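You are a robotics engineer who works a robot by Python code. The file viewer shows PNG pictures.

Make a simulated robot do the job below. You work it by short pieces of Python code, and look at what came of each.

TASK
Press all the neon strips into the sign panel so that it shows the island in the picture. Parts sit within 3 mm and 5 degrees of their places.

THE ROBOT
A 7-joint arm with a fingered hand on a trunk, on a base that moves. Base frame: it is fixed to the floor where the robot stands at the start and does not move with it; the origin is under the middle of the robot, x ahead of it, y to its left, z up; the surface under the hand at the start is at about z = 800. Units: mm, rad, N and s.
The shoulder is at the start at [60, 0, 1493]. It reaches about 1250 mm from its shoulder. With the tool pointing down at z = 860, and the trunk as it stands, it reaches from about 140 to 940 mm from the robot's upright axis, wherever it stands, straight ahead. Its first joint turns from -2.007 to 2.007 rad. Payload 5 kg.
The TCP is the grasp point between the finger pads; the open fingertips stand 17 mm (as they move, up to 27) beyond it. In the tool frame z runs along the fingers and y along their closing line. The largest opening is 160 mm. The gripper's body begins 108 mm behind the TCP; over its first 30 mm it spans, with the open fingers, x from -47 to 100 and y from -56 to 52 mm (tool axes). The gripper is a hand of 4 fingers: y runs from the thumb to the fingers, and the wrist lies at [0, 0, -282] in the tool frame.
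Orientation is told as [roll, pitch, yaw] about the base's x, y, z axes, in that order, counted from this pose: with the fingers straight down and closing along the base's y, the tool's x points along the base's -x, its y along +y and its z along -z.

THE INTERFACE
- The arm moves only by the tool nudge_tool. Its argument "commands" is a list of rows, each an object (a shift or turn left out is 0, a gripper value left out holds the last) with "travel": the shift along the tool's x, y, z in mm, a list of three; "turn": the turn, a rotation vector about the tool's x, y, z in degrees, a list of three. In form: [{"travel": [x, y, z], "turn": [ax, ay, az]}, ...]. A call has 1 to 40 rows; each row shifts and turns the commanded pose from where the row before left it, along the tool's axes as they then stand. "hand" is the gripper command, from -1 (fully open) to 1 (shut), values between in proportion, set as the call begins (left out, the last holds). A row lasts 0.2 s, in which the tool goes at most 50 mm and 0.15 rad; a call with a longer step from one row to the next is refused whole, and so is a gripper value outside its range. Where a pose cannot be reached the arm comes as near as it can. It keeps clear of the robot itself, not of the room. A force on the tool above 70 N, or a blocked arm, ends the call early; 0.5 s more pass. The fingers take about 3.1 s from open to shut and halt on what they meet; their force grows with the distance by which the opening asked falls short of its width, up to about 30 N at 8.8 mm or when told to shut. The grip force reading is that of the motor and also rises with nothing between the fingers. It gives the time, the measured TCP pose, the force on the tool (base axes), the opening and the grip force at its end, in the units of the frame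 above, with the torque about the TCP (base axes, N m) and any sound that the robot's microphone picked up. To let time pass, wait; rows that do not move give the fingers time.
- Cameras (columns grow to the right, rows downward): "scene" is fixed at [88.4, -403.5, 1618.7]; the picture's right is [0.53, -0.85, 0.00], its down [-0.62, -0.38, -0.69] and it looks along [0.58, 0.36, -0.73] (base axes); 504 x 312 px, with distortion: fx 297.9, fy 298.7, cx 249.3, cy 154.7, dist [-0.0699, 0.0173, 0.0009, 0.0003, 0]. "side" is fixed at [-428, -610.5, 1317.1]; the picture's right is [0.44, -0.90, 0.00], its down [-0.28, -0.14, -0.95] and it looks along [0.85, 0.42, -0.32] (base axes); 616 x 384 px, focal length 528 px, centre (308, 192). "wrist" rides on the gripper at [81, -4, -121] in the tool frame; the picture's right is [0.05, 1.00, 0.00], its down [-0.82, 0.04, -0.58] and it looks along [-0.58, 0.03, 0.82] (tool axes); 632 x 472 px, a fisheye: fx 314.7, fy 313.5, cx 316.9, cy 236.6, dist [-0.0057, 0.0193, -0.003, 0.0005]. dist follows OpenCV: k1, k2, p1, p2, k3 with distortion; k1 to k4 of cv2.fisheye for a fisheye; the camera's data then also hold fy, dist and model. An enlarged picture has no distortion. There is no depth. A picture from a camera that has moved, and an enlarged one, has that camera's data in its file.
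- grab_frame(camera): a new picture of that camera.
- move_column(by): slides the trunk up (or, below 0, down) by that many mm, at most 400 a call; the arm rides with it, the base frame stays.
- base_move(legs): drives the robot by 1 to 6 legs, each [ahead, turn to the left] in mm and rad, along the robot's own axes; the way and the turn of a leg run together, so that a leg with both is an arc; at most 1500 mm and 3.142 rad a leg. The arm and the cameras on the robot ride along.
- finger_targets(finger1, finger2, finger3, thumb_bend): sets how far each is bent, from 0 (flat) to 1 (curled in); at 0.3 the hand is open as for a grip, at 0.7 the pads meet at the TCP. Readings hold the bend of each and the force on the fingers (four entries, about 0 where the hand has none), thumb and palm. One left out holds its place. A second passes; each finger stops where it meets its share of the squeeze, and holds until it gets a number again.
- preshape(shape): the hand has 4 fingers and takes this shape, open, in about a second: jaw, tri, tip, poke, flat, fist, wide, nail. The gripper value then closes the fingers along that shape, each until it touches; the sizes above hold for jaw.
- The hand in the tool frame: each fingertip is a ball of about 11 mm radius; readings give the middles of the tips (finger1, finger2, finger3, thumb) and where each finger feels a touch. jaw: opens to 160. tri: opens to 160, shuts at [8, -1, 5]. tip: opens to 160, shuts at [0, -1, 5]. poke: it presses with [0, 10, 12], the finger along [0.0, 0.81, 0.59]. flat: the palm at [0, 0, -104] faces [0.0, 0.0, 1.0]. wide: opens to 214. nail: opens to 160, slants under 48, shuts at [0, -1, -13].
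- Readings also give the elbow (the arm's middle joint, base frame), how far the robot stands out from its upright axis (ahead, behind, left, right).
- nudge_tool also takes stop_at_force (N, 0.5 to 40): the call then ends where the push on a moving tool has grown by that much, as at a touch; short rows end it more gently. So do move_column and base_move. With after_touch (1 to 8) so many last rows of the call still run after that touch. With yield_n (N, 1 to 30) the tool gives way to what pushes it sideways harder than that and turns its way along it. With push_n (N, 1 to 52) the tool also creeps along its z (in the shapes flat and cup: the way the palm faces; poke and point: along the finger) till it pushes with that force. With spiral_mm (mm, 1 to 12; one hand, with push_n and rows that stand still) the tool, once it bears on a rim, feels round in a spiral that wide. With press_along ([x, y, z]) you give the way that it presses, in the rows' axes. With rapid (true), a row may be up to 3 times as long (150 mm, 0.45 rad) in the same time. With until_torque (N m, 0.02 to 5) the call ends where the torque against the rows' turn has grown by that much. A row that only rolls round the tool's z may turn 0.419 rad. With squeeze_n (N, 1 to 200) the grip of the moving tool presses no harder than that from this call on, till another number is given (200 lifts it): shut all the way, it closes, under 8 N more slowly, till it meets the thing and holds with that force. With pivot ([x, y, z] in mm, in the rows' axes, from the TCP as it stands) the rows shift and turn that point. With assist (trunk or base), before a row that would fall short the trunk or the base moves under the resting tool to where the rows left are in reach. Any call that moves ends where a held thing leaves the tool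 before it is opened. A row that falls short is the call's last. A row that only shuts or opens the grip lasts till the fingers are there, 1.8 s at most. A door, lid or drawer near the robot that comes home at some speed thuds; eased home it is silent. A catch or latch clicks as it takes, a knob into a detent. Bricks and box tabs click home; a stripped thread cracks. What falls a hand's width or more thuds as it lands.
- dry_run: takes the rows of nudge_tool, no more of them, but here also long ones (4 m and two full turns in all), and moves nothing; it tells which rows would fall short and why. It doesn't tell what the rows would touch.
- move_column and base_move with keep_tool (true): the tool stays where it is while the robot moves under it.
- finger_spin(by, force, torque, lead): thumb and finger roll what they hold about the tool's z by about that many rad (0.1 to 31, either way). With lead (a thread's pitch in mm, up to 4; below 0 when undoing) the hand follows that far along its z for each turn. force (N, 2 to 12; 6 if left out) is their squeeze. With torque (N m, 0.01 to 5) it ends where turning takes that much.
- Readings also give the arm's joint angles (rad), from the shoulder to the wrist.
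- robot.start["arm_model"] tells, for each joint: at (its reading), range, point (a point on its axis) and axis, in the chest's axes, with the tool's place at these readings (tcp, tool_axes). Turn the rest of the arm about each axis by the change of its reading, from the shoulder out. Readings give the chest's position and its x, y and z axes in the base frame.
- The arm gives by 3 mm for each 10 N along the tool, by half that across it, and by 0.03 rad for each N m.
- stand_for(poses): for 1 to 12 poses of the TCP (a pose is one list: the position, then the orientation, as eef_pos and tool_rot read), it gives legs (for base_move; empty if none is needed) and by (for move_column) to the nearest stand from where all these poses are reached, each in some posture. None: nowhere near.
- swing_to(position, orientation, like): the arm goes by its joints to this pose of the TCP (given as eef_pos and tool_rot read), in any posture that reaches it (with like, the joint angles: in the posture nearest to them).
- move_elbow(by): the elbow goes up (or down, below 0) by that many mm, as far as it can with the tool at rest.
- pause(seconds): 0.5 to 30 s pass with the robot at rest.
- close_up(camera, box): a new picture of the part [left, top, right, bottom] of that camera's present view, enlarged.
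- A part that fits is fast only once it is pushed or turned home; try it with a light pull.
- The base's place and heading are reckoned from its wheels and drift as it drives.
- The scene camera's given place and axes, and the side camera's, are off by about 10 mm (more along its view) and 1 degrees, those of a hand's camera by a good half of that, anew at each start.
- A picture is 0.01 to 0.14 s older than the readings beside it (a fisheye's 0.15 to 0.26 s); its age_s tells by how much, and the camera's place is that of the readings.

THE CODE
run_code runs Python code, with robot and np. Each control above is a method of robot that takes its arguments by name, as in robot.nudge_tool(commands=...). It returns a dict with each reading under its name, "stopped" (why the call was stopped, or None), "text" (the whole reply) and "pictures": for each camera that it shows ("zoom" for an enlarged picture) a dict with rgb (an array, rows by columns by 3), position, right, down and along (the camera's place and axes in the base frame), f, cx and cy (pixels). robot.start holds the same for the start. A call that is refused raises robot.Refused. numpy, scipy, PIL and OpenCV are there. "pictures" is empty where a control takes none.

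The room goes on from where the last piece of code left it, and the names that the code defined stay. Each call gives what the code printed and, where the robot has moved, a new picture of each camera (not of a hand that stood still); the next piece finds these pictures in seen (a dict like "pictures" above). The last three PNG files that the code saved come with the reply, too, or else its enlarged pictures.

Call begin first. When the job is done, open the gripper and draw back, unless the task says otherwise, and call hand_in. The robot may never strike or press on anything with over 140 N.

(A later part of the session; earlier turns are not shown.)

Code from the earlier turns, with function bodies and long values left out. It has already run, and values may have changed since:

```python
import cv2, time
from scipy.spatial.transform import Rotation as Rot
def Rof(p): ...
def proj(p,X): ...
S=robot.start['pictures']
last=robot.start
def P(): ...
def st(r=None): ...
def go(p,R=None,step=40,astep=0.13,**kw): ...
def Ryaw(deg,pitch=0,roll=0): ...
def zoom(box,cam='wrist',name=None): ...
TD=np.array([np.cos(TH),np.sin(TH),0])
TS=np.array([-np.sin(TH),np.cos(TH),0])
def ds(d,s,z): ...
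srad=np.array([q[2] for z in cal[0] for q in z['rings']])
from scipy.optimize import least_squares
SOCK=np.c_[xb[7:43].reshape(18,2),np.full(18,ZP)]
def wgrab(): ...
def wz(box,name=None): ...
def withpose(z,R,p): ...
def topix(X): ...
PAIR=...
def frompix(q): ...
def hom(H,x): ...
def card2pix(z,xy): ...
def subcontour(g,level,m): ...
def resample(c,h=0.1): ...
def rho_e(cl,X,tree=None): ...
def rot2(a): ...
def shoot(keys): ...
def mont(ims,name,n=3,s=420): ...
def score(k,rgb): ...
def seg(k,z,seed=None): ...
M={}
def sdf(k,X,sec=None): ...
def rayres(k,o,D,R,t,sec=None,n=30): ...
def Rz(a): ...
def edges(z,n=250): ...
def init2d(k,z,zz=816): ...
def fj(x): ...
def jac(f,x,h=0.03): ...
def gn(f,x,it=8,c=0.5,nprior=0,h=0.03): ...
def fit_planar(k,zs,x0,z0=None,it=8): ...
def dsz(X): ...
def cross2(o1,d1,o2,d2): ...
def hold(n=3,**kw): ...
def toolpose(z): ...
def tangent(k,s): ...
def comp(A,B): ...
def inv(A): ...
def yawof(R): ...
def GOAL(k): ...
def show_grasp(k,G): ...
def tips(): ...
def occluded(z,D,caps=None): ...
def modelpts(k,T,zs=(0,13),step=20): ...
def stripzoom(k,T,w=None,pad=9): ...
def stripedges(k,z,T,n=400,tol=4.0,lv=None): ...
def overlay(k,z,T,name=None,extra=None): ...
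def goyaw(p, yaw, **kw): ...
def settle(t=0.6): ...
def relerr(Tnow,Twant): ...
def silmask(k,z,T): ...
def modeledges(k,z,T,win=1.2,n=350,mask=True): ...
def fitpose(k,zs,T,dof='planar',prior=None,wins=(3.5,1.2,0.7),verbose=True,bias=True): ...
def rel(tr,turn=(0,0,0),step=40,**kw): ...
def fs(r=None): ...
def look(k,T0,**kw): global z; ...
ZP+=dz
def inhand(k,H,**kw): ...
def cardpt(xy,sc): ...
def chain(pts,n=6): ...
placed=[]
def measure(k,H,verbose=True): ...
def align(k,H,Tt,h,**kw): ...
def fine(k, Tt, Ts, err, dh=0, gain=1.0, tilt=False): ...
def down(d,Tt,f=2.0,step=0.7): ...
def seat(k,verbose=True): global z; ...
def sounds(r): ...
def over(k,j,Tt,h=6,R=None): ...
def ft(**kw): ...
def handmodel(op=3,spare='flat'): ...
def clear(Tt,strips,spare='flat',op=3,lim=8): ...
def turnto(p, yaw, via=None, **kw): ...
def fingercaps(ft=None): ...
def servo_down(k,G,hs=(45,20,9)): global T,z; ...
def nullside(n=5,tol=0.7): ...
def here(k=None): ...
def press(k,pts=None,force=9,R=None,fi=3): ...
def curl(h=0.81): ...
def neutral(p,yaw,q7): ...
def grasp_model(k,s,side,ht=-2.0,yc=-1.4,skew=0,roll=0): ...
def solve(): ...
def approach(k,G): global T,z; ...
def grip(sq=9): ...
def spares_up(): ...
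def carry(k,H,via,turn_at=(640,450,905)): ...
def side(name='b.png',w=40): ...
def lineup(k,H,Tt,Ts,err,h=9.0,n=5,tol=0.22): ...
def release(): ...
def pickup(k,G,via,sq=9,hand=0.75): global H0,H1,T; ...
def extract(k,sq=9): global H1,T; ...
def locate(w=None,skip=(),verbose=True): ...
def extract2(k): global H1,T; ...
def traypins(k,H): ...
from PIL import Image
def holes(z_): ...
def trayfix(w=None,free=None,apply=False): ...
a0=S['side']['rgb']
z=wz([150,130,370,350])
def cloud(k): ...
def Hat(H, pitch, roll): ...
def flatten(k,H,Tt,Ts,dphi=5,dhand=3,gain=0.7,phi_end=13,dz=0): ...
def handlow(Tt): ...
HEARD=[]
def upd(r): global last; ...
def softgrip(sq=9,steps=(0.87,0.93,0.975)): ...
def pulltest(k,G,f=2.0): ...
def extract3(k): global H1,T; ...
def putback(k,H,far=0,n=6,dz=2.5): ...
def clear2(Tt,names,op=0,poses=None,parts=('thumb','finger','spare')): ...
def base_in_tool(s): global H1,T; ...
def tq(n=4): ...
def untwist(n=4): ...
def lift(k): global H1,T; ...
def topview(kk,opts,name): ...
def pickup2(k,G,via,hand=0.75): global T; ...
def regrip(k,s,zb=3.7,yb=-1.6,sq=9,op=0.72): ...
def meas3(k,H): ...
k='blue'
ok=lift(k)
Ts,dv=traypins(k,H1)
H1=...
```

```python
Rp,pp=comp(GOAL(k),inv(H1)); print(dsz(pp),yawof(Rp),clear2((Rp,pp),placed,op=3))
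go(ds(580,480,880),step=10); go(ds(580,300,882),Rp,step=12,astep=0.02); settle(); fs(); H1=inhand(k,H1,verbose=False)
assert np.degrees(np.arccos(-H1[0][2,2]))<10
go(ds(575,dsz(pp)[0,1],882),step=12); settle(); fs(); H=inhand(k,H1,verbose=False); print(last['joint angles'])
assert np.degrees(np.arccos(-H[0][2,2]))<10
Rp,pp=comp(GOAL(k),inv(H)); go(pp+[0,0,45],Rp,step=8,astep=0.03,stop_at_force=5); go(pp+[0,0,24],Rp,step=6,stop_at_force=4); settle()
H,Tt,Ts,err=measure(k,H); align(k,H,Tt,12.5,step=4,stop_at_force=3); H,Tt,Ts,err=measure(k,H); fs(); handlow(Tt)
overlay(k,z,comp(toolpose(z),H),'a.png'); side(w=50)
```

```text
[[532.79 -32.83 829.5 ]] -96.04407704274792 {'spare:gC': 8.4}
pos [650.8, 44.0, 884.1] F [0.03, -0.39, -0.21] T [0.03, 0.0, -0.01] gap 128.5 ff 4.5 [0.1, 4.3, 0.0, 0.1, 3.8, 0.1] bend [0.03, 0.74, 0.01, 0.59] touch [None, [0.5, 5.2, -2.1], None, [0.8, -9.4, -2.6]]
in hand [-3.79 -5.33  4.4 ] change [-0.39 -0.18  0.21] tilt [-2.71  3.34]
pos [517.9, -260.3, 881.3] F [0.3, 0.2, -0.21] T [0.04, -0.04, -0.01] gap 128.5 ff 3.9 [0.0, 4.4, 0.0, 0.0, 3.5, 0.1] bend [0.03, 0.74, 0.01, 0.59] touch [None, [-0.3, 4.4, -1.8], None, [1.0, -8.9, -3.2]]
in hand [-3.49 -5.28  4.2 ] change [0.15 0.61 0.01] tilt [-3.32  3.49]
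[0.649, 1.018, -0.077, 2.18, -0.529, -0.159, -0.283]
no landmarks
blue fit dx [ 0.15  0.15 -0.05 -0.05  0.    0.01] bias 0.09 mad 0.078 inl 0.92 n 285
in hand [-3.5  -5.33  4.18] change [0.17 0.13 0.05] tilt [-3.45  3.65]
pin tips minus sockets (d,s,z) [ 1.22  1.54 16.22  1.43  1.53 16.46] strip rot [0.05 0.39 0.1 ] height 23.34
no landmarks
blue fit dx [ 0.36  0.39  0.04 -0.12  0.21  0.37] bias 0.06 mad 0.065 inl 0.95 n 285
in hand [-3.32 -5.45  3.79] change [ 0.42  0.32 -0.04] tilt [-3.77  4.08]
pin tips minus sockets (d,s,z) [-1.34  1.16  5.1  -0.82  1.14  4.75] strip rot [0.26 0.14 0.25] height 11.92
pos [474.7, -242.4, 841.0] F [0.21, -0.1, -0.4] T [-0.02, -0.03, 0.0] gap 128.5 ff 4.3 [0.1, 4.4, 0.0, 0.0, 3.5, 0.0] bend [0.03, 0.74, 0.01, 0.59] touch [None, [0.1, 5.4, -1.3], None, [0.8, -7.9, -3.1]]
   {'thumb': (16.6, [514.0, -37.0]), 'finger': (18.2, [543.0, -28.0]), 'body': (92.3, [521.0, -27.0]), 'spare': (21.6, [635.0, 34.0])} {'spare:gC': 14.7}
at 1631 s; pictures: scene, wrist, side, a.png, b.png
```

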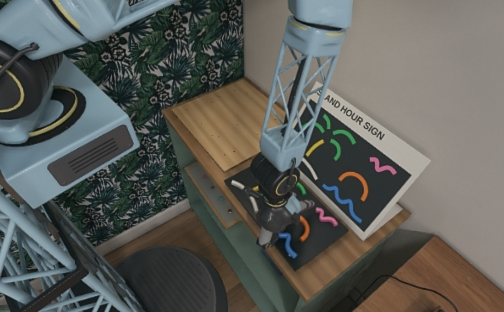

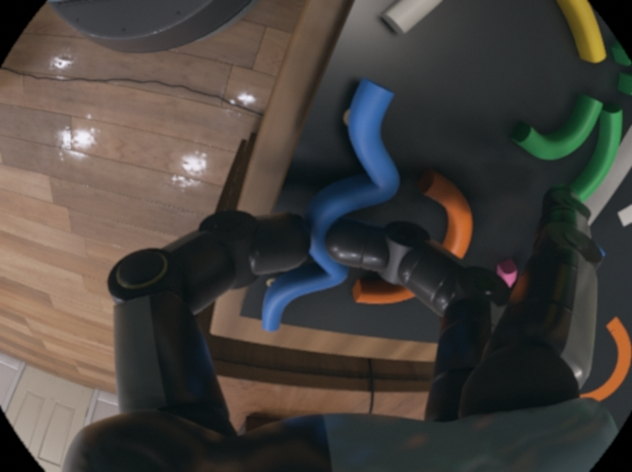

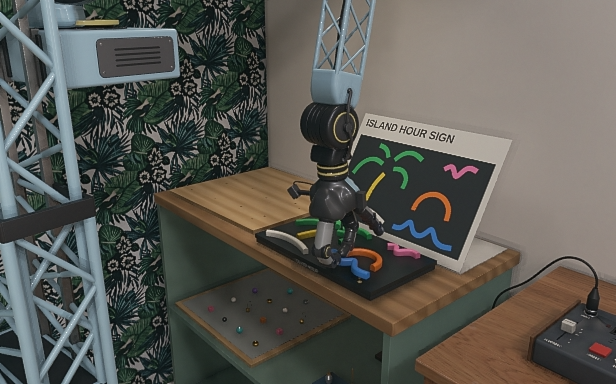

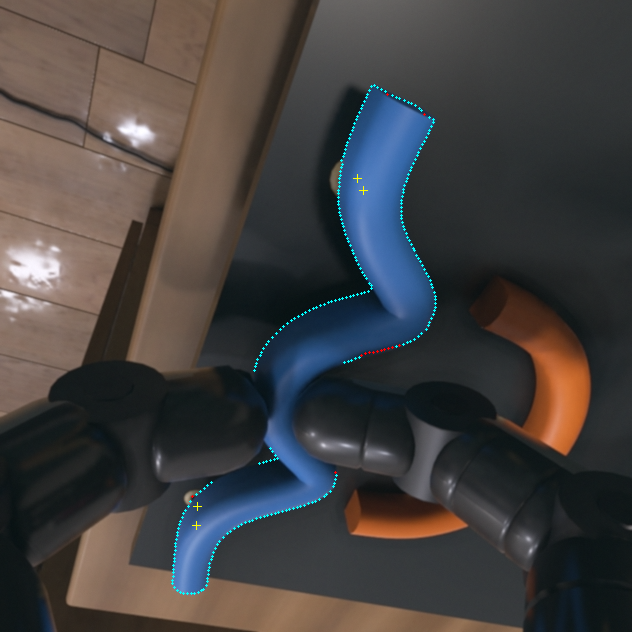

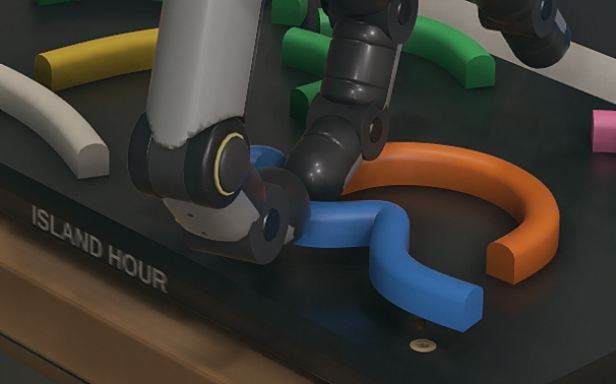

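```python
locate1=locate
def locateLM(w=None,skip=(),verbose=True):
    w=w or wgrab(); w['caps']=fingercaps(); R=Rof(w); p=w['position']; O=[]
    for kk,sg in LM:
        zz=stripzoom(kk,GOAL(kk),w); T_=fitpose(kk,zz,GOAL(kk),prior=[1e-3,1e-3,3,3,3,1e-3],verbose=verbose); r=zz['fit'][1]
        if len(r)<90 or np.mean(abs(r)<0.3)<0.7: continue
        for pin in M[kk]['pins']:
            X=GOAL(kk)[0]@np.r_[pin,6]+GOAL(kk)[1]; Y=T_[0]@np.r_[pin,6]+T_[1]; O.append((X,Y-p,sg))
    if not O: print('no landmarks'); return w,0
    X=np.array([o[0] for o in O]); nn=np.array([o[1] for o in O])@R; nn=nn[:,:2]/nn[:,2:]; sg=np.array([o[2] for o in O])[:,None]
    def f(x):
        c=(X-p-x[3:]*0.8)@(Rot.from_rotvec(x[:3]*0.0013).as_matrix()@R)
        return np.r_[((c[:,:2]/c[:,2:]-nn)/sg).ravel(),x]
    s=least_squares(f,np.zeros(6),loss='soft_l1',f_scale=2); x=s.x
    if verbose: print('loc pts',len(O),'dr mrad',x[:3]*1.3,'dp',x[3:]*0.8,'rms',np.std(s.fun[:-6]).round(2))
    return withpose(w,Rot.from_rotvec(x[:3]*0.0013).as_matrix()@R,p+x[3:]*0.8),len(O)
LM=[('orange',0.0008),('gC',0.002)]; locate=locateLM
H,Tt,Ts,err=measure(k,H)
def rimcheck(k,name):
    wl,n=locate(verbose=False); ims=[]
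    for j in PAIR[k]:
        u=proj(wl,SOCK[j])[0]; zz=wz([u[0]-20,u[1]-20,u[0]+20,u[1]+20]); zz=withpose(zz,Rof(wl),wl['position']); o=zz['rgb'].copy(); th=np.linspace(0,2*np.pi,60)
        for q in proj(zz,SOCK[j]+1.04*srad[j]*np.c_[np.cos(th),np.sin(th),0*th]): cv2.circle(o,(int(q[0]),int(q[1])),1,(0,255,255),-1)
        ims.append(o[:,:][:min(o.shape[0],600),:600])
    Image.fromarray(np.hstack([i[:min(x.shape[0] for x in ims)] for i in ims])).save(name)
rimcheck(k,'c.png')
H,Tt,Ts,err=lineup(k,H,Tt,Ts,err,n=5); rimcheck(k,'a.png')
uv=proj(S['side'],SOCK[PAIR[k][1]])[0]; _=zoom([uv[0]-16,uv[1]-12,uv[0]+16,uv[1]+8],'side','b.png')
```

```text
orange fit dx [ 0.   -0.    0.4  -1.78  1.03 -0.  ] bias -0.00 mad 0.093 inl 0.80 n 220
gC fit dx [-0.    0.   -0.31 -2.97  0.64 -0.  ] bias -0.10 mad 0.046 inl 1.00 n 348
loc pts 4 dr mrad [ 0.83 -1.39 -0.41] dp [ 1.14 -0.24  1.1 ] rms 1.03
blue fit dx [-0.05  0.01 -0.01  0.02 -0.06 -0.11] bias 0.07 mad 0.064 inl 0.95 n 286
in hand [-3.37 -5.43  3.9 ] change [ 0.01 -0.05  0.01] tilt [-3.72  4.08]
pin tips minus sockets (d,s,z) [-0.02  1.5   6.05  0.42  1.49  5.64] strip rot [0.26 0.07 0.22] height 12.84
blue fit dx [-0.15 -0.07 -0.04  0.03 -0.09 -0.14] bias 0.07 mad 0.067 inl 0.93 n 286
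in hand [-3.45 -5.4   4.05] change [-0.09 -0.15  0.03] tilt [-3.57  3.99]
pin tips minus sockets (d,s,z) [ 0.21  0.21  1.86 -0.45  0.23  1.57] strip rot [ 0.15 -0.02 -0.33] height 8.71
blue fit dx [ 0.17  0.09  0.04 -0.05  0.06  0.15] bias 0.07 mad 0.062 inl 0.94 n 285
in hand [-3.41 -5.45  3.9 ] change [ 0.1   0.17 -0.03] tilt [-3.74  4.09]
pin tips minus sockets (d,s,z) [-0.56  0.41  2.03 -0.33  0.4   1.76] strip rot [0.19 0.09 0.11] height 8.90
blue fit dx [ 0.04 -0.05  0.03  0.02  0.07  0.08] bias 0.06 mad 0.066 inl 0.94 n 286
in hand [-3.34 -5.43  3.82] change [-0.04  0.05 -0.02] tilt [-3.79  4.05]
pin tips minus sockets (d,s,z) [-0.02 -1.24  2.94  0.46 -1.25  2.32] strip rot [0.37 0.07 0.24] height 9.63
blue fit dx [-0.24 -0.08 -0.06  0.06 -0.15 -0.26] bias 0.08 mad 0.065 inl 0.94 n 286
in hand [-3.47 -5.38  4.09] change [-0.1  -0.24  0.05] tilt [-3.55  3.95]
pin tips minus sockets (d,s,z) [ 0.19  0.14  2.31 -0.57  0.17  2.07] strip rot [ 0.13 -0.   -0.38] height 9.19
blue fit dx [ 0.09  0.07  0.01 -0.05  0.04  0.09] bias 0.07 mad 0.061 inl 0.93 n 285
in hand [-3.45 -5.42  4.  ] change [ 0.08  0.08 -0.01] tilt [-3.64  4.03]
pin tips minus sockets (d,s,z) [-0.47  0.05  2.23 -0.21  0.04  1.95] strip rot [ 0.15 -0.01  0.13] height 9.09
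at 1637 s; pictures: scene, wrist, side, c.png, a.png, b.png
```

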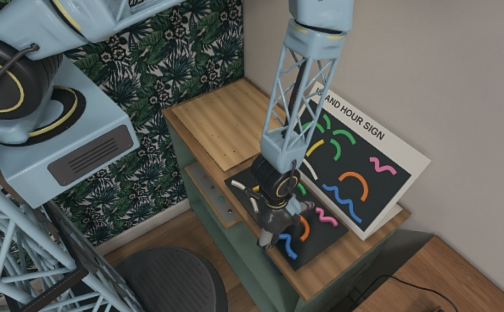

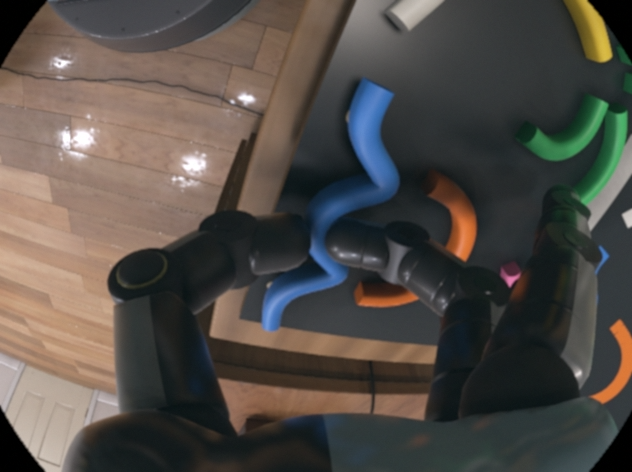

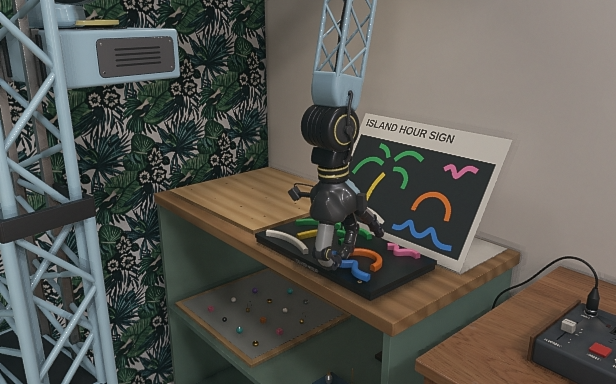

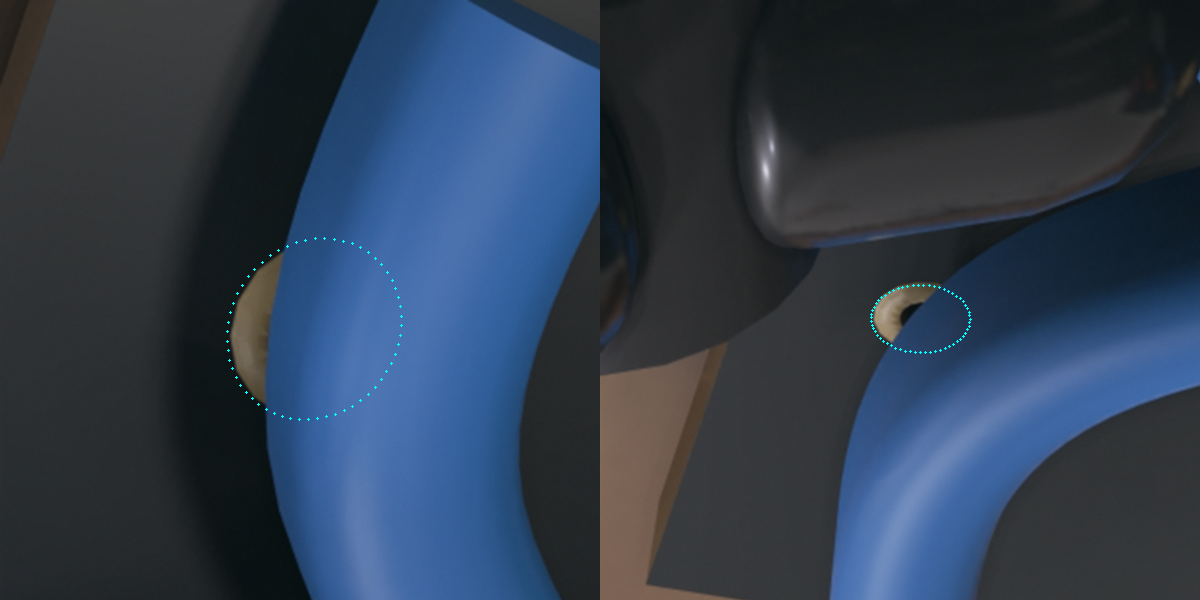

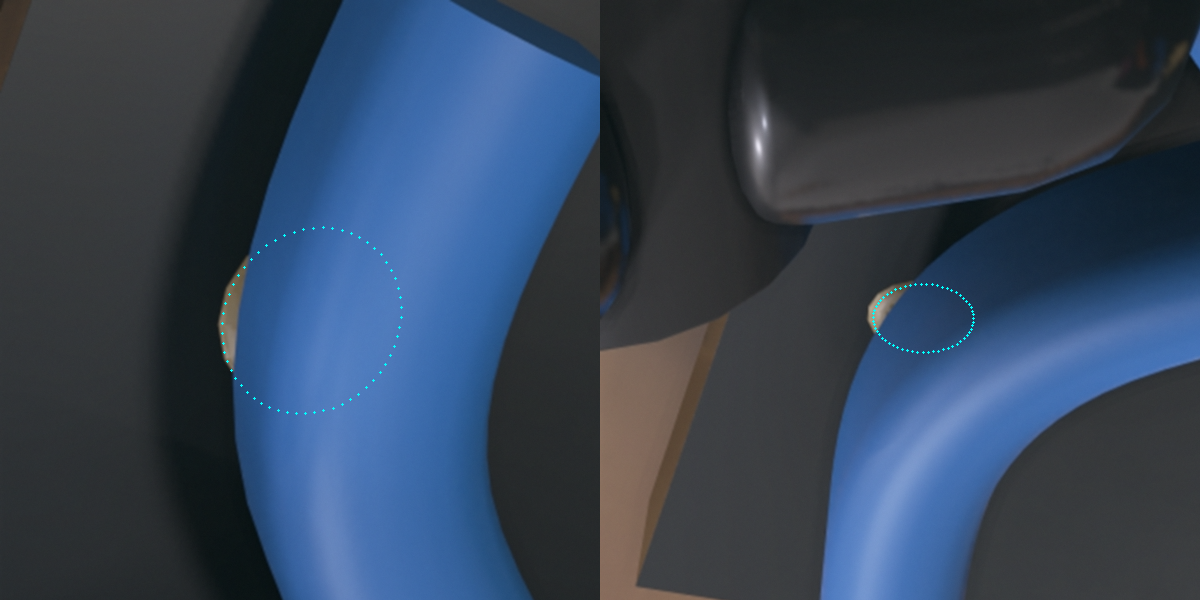

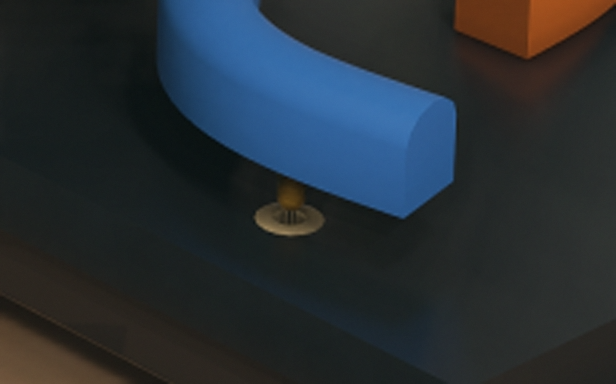

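```python
down(Ts[1][2]-ZP-3.5,Tt,f=2,step=0.5); H,Tt,Ts,err=measure(k,H,verbose=False)
overlay(k,z,comp(toolpose(z),H),'a.png'); _=zoom([uv[0]-16,uv[1]-12,uv[0]+16,uv[1]+8],'side','b.png')
```

```text
pos [475.5, -243.9, 831.8] F [-0.21, 0.59, 0.55] T [-0.03, 0.01, -0.01] gap 128.3 ff 4.9 [0.0, 4.9, 0.0, 0.1, 4.4, 0.0] bend [0.03, 0.74, 0.01, 0.59] touch [None, [1.2, 5.1, -0.7], None, [0.7, -8.7, -3.0]]
blue fit dx [-1.22  2.38 -0.27 -0.08 -0.13  0.23] bias 0.05 mad 0.055 inl 0.94 n 289
in hand [-3.6  -5.47  3.78] change [ 2.26 -1.46  0.03] tilt [-2.19  6.27]
pin tips minus sockets (d,s,z) [ 0.12 -0.73 -5.12 -0.01 -0.66 -1.11] strip rot [-1.03  2.45 -0.1 ] height 3.88
at 1640 s; pictures: scene, wrist, side, a.png, b.png
```

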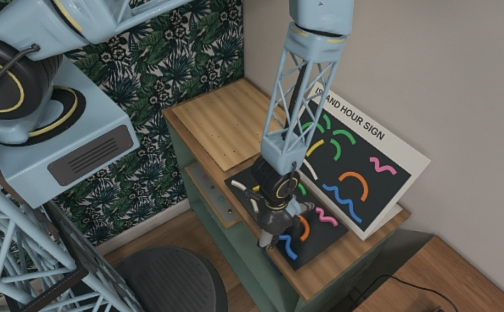

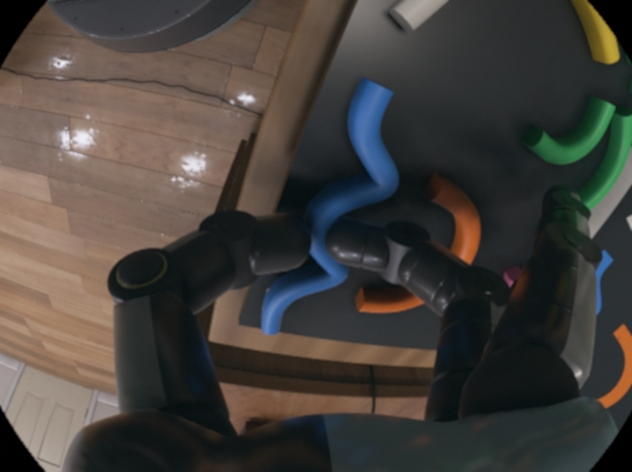

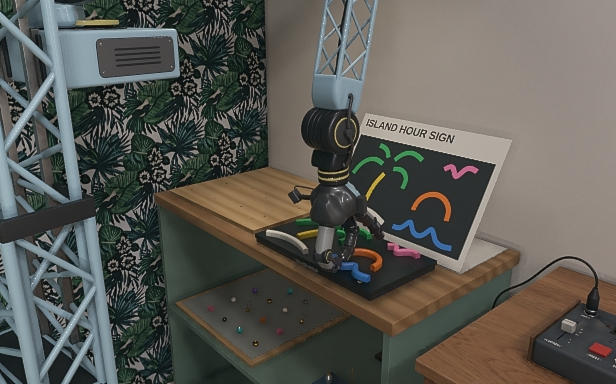

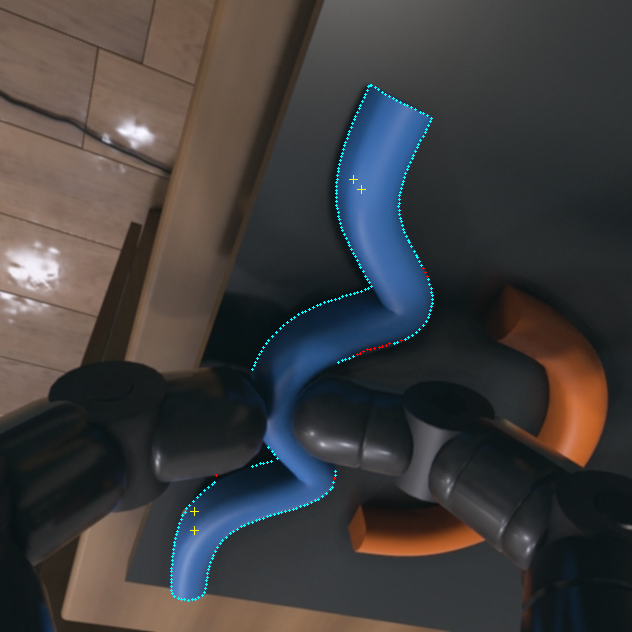

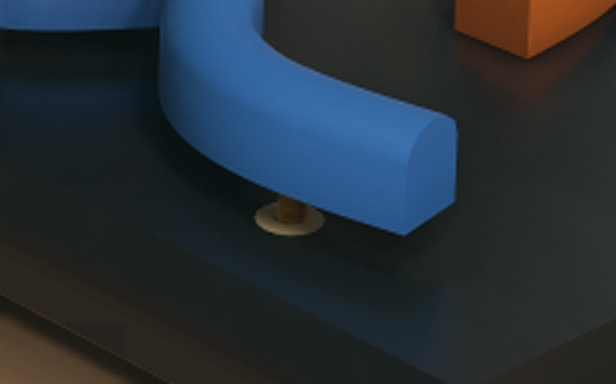

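```python
for i in range(3):
    rel(Tt[0].T@(-0.35*TD+0.45*TS+np.array([0,0,-0.2])),step=0.3); settle(0.8); fs(); H,Tt,Ts,err=measure(k,H,verbose=False)
    if err[1,2]<-2.4: break
_=zoom([uv[0]-16,uv[1]-12,uv[0]+16,uv[1]+8],'side','b.png')
```

```text
pos [473.1, -243.5, 831.7] F [0.06, -0.69, -0.08] T [0.04, 0.0, -0.03] gap 128.3 ff 4.1 [0.0, 5.0, 0.0, 0.0, 3.5, 0.0] bend [0.03, 0.74, 0.01, 0.59] touch [None, [2.1, 4.8, -1.6], None, [1.2, -8.4, -1.8]]
blue fit dx [ 0.3  -0.85 -0.1   0.11 -0.13 -0.38] bias 0.05 mad 0.061 inl 0.93 n 287
in hand [-3.69 -5.38  4.17] change [-0.81  0.37  0.17] tilt [-2.58  5.47]
pin tips minus sockets (d,s,z) [ 0.27 -0.42 -6.35 -0.17 -0.37 -3.7 ] strip rot [-0.7   1.57 -0.23] height 1.97
at 1642 s; pictures: scene, wrist, side, b.png
```

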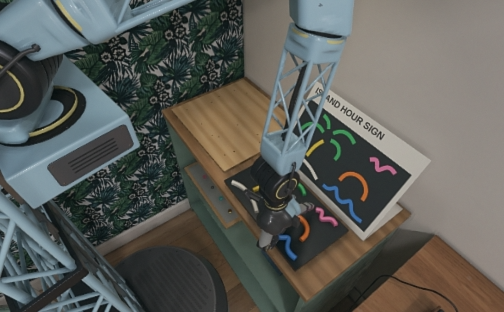

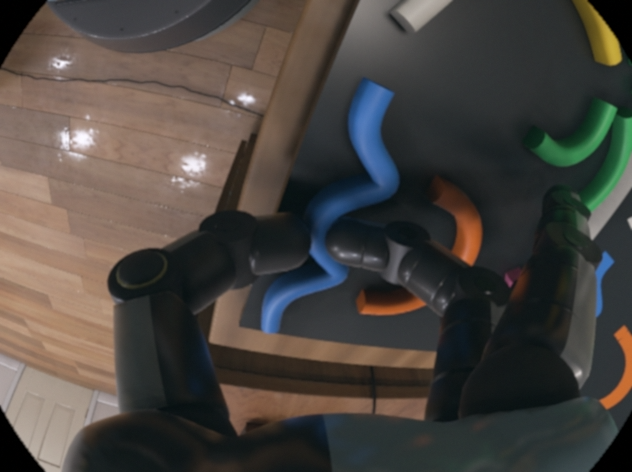

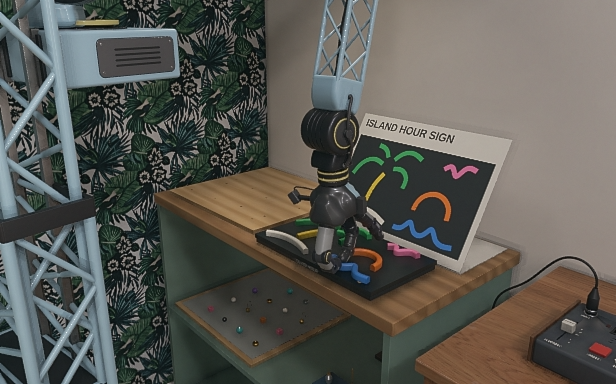

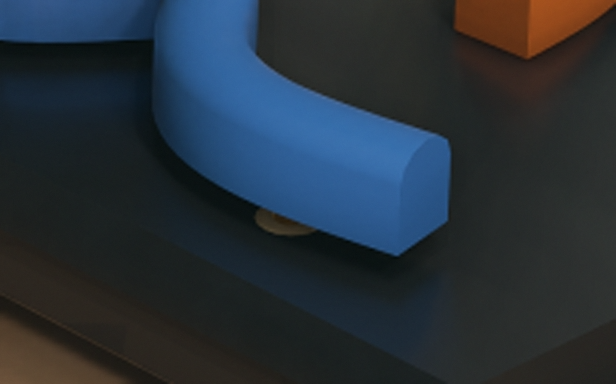

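```python
release(); T_,_=seat(k)
if abs(T_[1][2]-ZP)<2.5:
    press(k); go(P()+[0,0,20],step=8); settle(); seat(k)
print(HEARD); side(w=50)
```

```text
pos [473.0, -243.4, 831.8] F [0.04, 0.07, -0.02] T [0.01, 0.01, 0.0] gap 19.6 ff 0.0 [0.0, 0.0, 0.0, 0.1, 0.0, 0.1] bend [0.01, 0.71, 0.01, 0.55] touch None
blue fit dx [-0.33 -0.08 -0.15 -0.47 -0.16 -0.57] bias 0.06 mad 0.067 inl 0.95 n 300
blue seat: pins minus sockets [-0.21 -0.34 -0.84 -0.52 -0.33 -0.3 ] n 4
   >>> heard: snap at 1652.9
press force [0.0, -0.1, 4.4] [None, None, None, [1.3, -21.4, -1.3]] [0.0, 0.1, 0.1, 0.0, 4.1, 0.0]
press force [-0.6, -1.1, 5.0] [None, None, None, [1.0, -23.0, -1.3]] [0.0, 0.0, 0.0, 0.0, 5.1, 0.0]
blue fit dx [ 0.36  0.92 -0.05 -0.42  0.02  0.51] bias -0.01 mad 0.114 inl 0.79 n 311
blue seat: pins minus sockets [-0.34 -0.15  0.44 -0.44 -0.15  0.58] n 4
[('white', 'heard: snap', 1406.4), ('pink', 'heard: snap', 1539.8), ('blue', 'heard: snap', 1652.9)]
at 1666 s; pictures: scene, wrist, side, b.png
```

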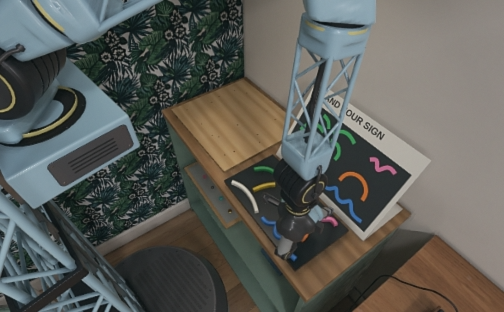

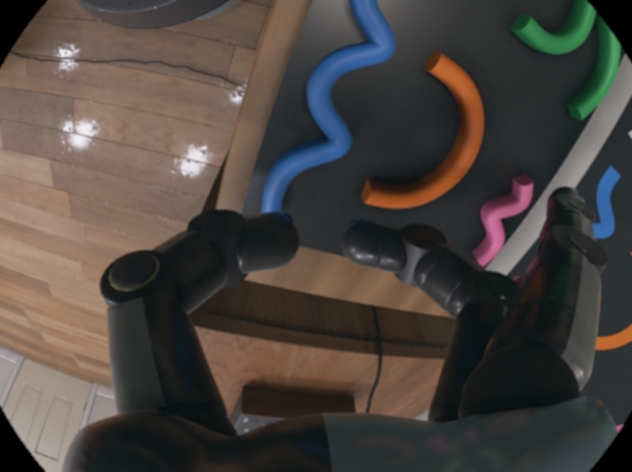

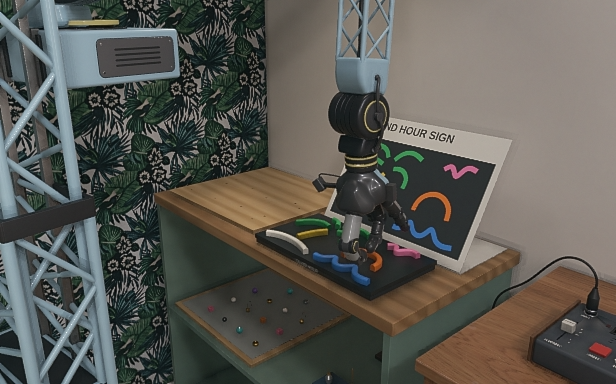

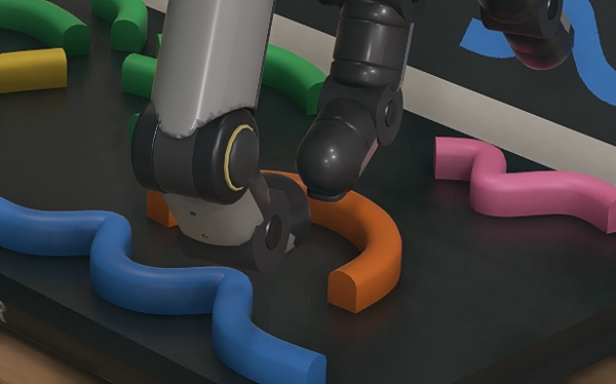

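```python
placed.append('blue'); locate=locate1
go(P()+[0,0,40],step=12); views=[]
for d_,s_,z_,yw in ((590,-100,950,-113.5),(590,40,950,-113.5),(570,130,940,-60),(560,-20,940,-35)):
    go(ds(d_,s_,z_),Ryaw(yw),step=25,astep=0.1,stop_at_force=8); settle(); w=wgrab(); zs={}
    for kk in placed:
        u=proj(w,modelpts(kk,GOAL(kk)))
        if u[:,0].min()>70 and u[:,0].max()<565 and u[:,1].min()>15 and u[:,1].max()<390: zs[kk]=stripzoom(kk,GOAL(kk),w)
    out={}
    for kk,zz in zs.items():
        try:
            T_=fitpose(kk,zz,GOAL(kk),prior=[3,3,3,3,3,3],verbose=False); r=zz['fit'][1]
            if len(r)<150 or np.mean(abs(r)<0.3)<0.75: continue
            pins=np.c_[M[kk]['pins'],[0,0]]@T_[0].T+T_[1]; out[kk]=(pins-SOCK[list(PAIR[kk])],np.degrees(Rot.from_matrix(T_[0]@GOAL(kk)[0].T).as_rotvec()))
        except Exception as ex: pass
    m=np.median(np.vstack([v[0] for v in out.values()]),0); print('view',d_,s_,yw,'common offset',m)
    for kk,v in out.items(): print('  ',kk,(v[0]-m).ravel().round(1),'rot',v[1].round(1))
_=zoom([250,110,520,305],'side','a.png')
```

```text
view 590 -100 -113.5 common offset [-0.73  0.03  0.85]
   orange [ 0.3  0.  -0.9  0.1  0.1  0.7] rot [-1.6 -0.6 -0.1]
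   pink [-0.1 -0.1 -0.2 -0.4 -0.   0.2] rot [-0.4  0.9 -0.3]
view 590 40 -113.5 common offset [-0.46 -1.55  0.87]
   gsmall [-0.1  0.2 -0.1 -0.2  0.3  0.4] rot [ 0.9 -0.7  0.3]
   gA [-0.   0.  -0.   0.2 -0.  -0.8] rot [0.8 0.5 0.2]
   gC [-0.   0.  -0.8  0.  -0.  -1.4] rot [ 1.2 -0.4  0.1]
   yellow [-0.  -0.1 -0.7 -0.  -0.1  0. ] rot [-1.2 -0.1 -0. ]
   orange [0.4 0.4 0.9 0.1 0.6 0.4] rot [ 0.5  0.2 -0.2]
   blue [ 0.2 -0.   0.4  0.2 -0.   0.3] rot [ 0.4  0.6 -0. ]
view 570 130 -60 common offset [ 1.95 -1.13  0.58]
   gB [ 0.6 -0.   0.1  0.5 -0.  -0.4] rot [-0.4 -0.4  0.1]
   gA [ 0.4 -0.3 -0.1  0.2 -0.3 -0.2] rot [ 0.1 -0.1 -0.2]
   gC [-0.1  0.   0.  -0.  -0.1 -0.1] rot [ 0.4 -0.1  0.2]
   yellow [0.  0.2 0.2 0.  0.2 0.1] rot [-0.   0.2  0. ]
   white [-0.   0.3  1.4  0.   0.3 -0.2] rot [ 0.6 -1.   0. ]
   pink [-0.6  0.   0.2 -0.7  0.1  0.1] rot [ 0.2  0.5 -0.1]
   blue [-0.5 -0.4 -0.3 -0.9 -0.2 -0. ] rot [ 0.   0.4 -0.2]
view 560 -20 -35 common offset [-0.05 -1.32 -0.1 ]
   gsmall [ 0.7  0.3 -0.6  0.8  0.2 -0.4] rot [ 0.2 -0.3 -0.1]
   gB [ 1.6  0.3 -1.2  0.5  0.2 -0.5] rot [ 0.6 -0.1  0.9]
   gC [ 0.2 -0.1 -0.1  0.2 -0.1 -0.3] rot [-0.2 -0.4  0. ]
   yellow [-0.1 -0.2  0.1  0.1  0.  -0.3] rot [-0.2  0.8  0.4]
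   orange [-0.1 -0.1  0.3 -0.2 -0.   0.3] rot [-0.1 -0.2 -0. ]
   pink [-0.9  0.5  1.1 -0.7  0.4  0.8] rot [0.4 0.  0.3]
   blue [-0.5 -0.3  0.8 -0.6 -0.3  0.7] rot [ 0.6  1.1 -0. ]
at 1689 s; pictures: scene, wrist, side, a.png
```

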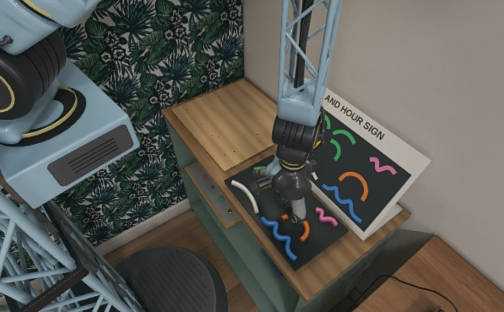

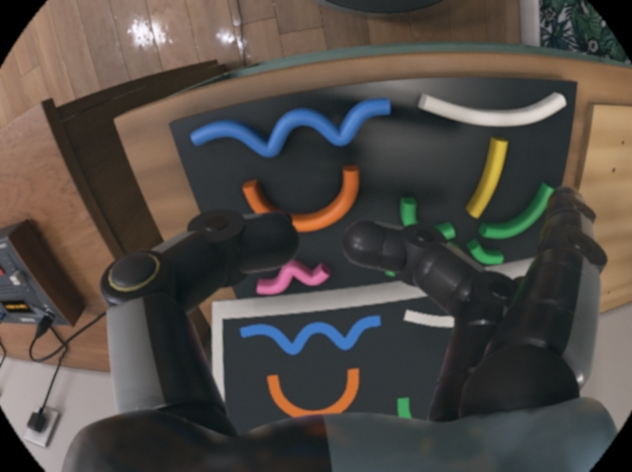

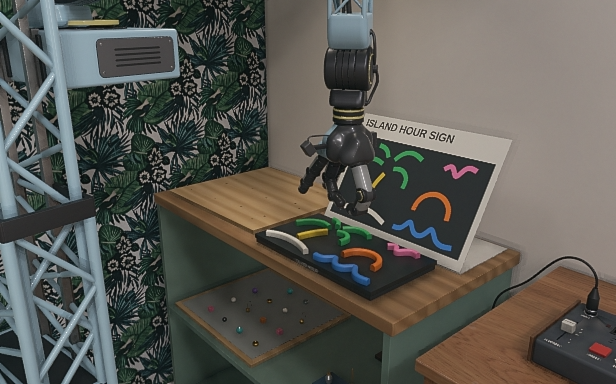

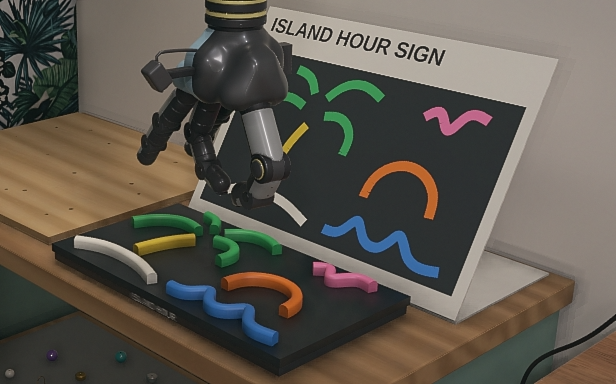

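```python
go(ds(560,-20,1010),step=20); go(ds(560,420,1060),Ryaw(-70),step=30,astep=0.1,stop_at_force=8)
hold(10,hand=-1.0,squeeze_n=200); settle(1.5); st()
_=zoom([245,105,525,305],'side','a.png'); _=zoom([215,75,440,275],'scene','b.png'); _=zoom([250,205,445,305],'side','c.png')
a1=robot.grab_frame(camera='side')['pictures']['side']['rgb']
for nm,(x0,y0,x1,y1) in dict(panel=(340,283,400,304),card=(420,130,500,200),tray=(170,186,200,200)).items():
    A_=cv2.cvtColor(a0[y0:y1,x0:x1],cv2.COLOR_RGB2GRAY).astype(np.float32); B_=cv2.cvtColor(a1[y0:y1,x0:x1],cv2.COLOR_RGB2GRAY).astype(np.float32); Wm=np.eye(2,3,dtype=np.float32)
    try: cc,Wm=cv2.findTransformECC(A_,B_,Wm,cv2.MOTION_TRANSLATION,(3,100,1e-6),None,1); print(nm,'shift px',Wm[:,2],round(cc,2))
    except Exception: print(nm,'no match')
```

```text
t 1714.0 pos [680.7, 160.7, 1057.0] rpy [ -0.11  -0.11 -69.79] F [0.3, -0.8, 0.6] T [0.03, 0.0, 0.0] gap 160.1 ff 0.2 stop None
panel shift px [ 0.04 -0.02] 0.99
card shift px [ 0.03 -0.06] 0.86
tray shift px [-0.88  0.2 ] 0.73
at 1714 s; pictures: scene, wrist, side, a.png, b.png, c.png
```

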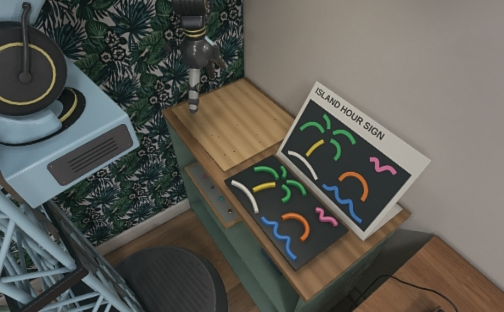

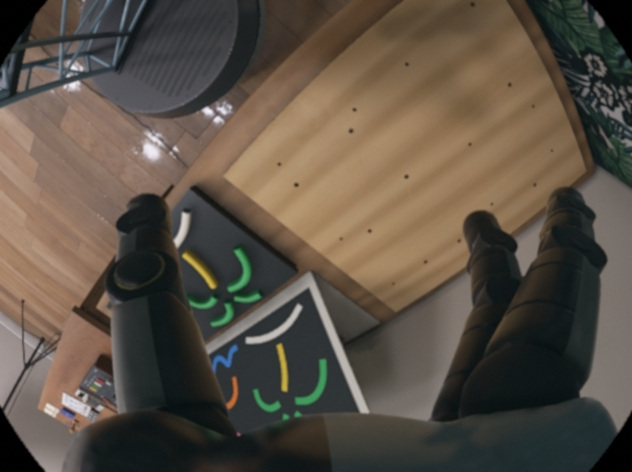

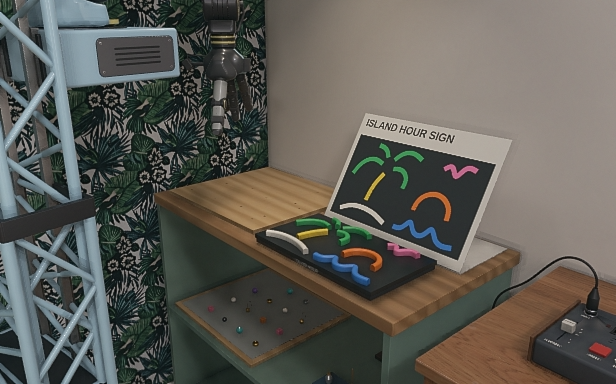

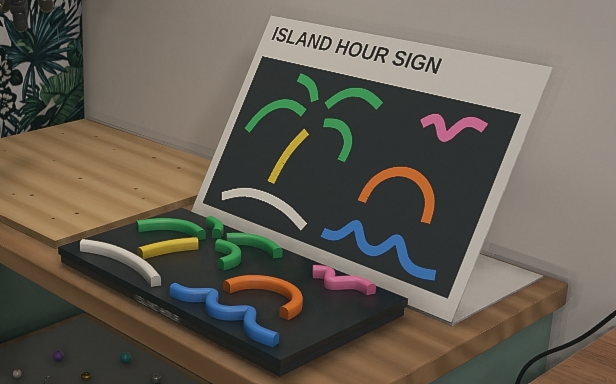

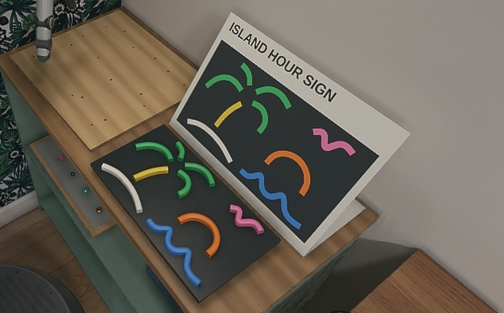

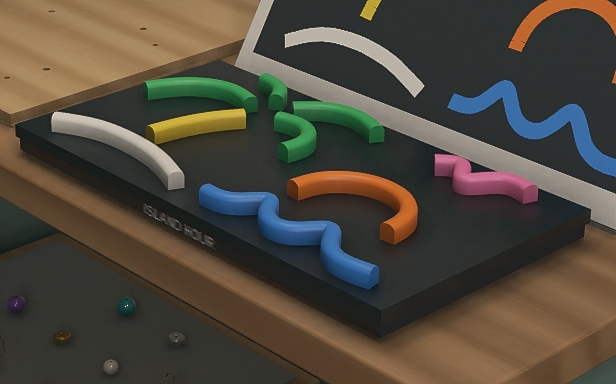

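Request:
hand_in()

```text
Handed in.
```

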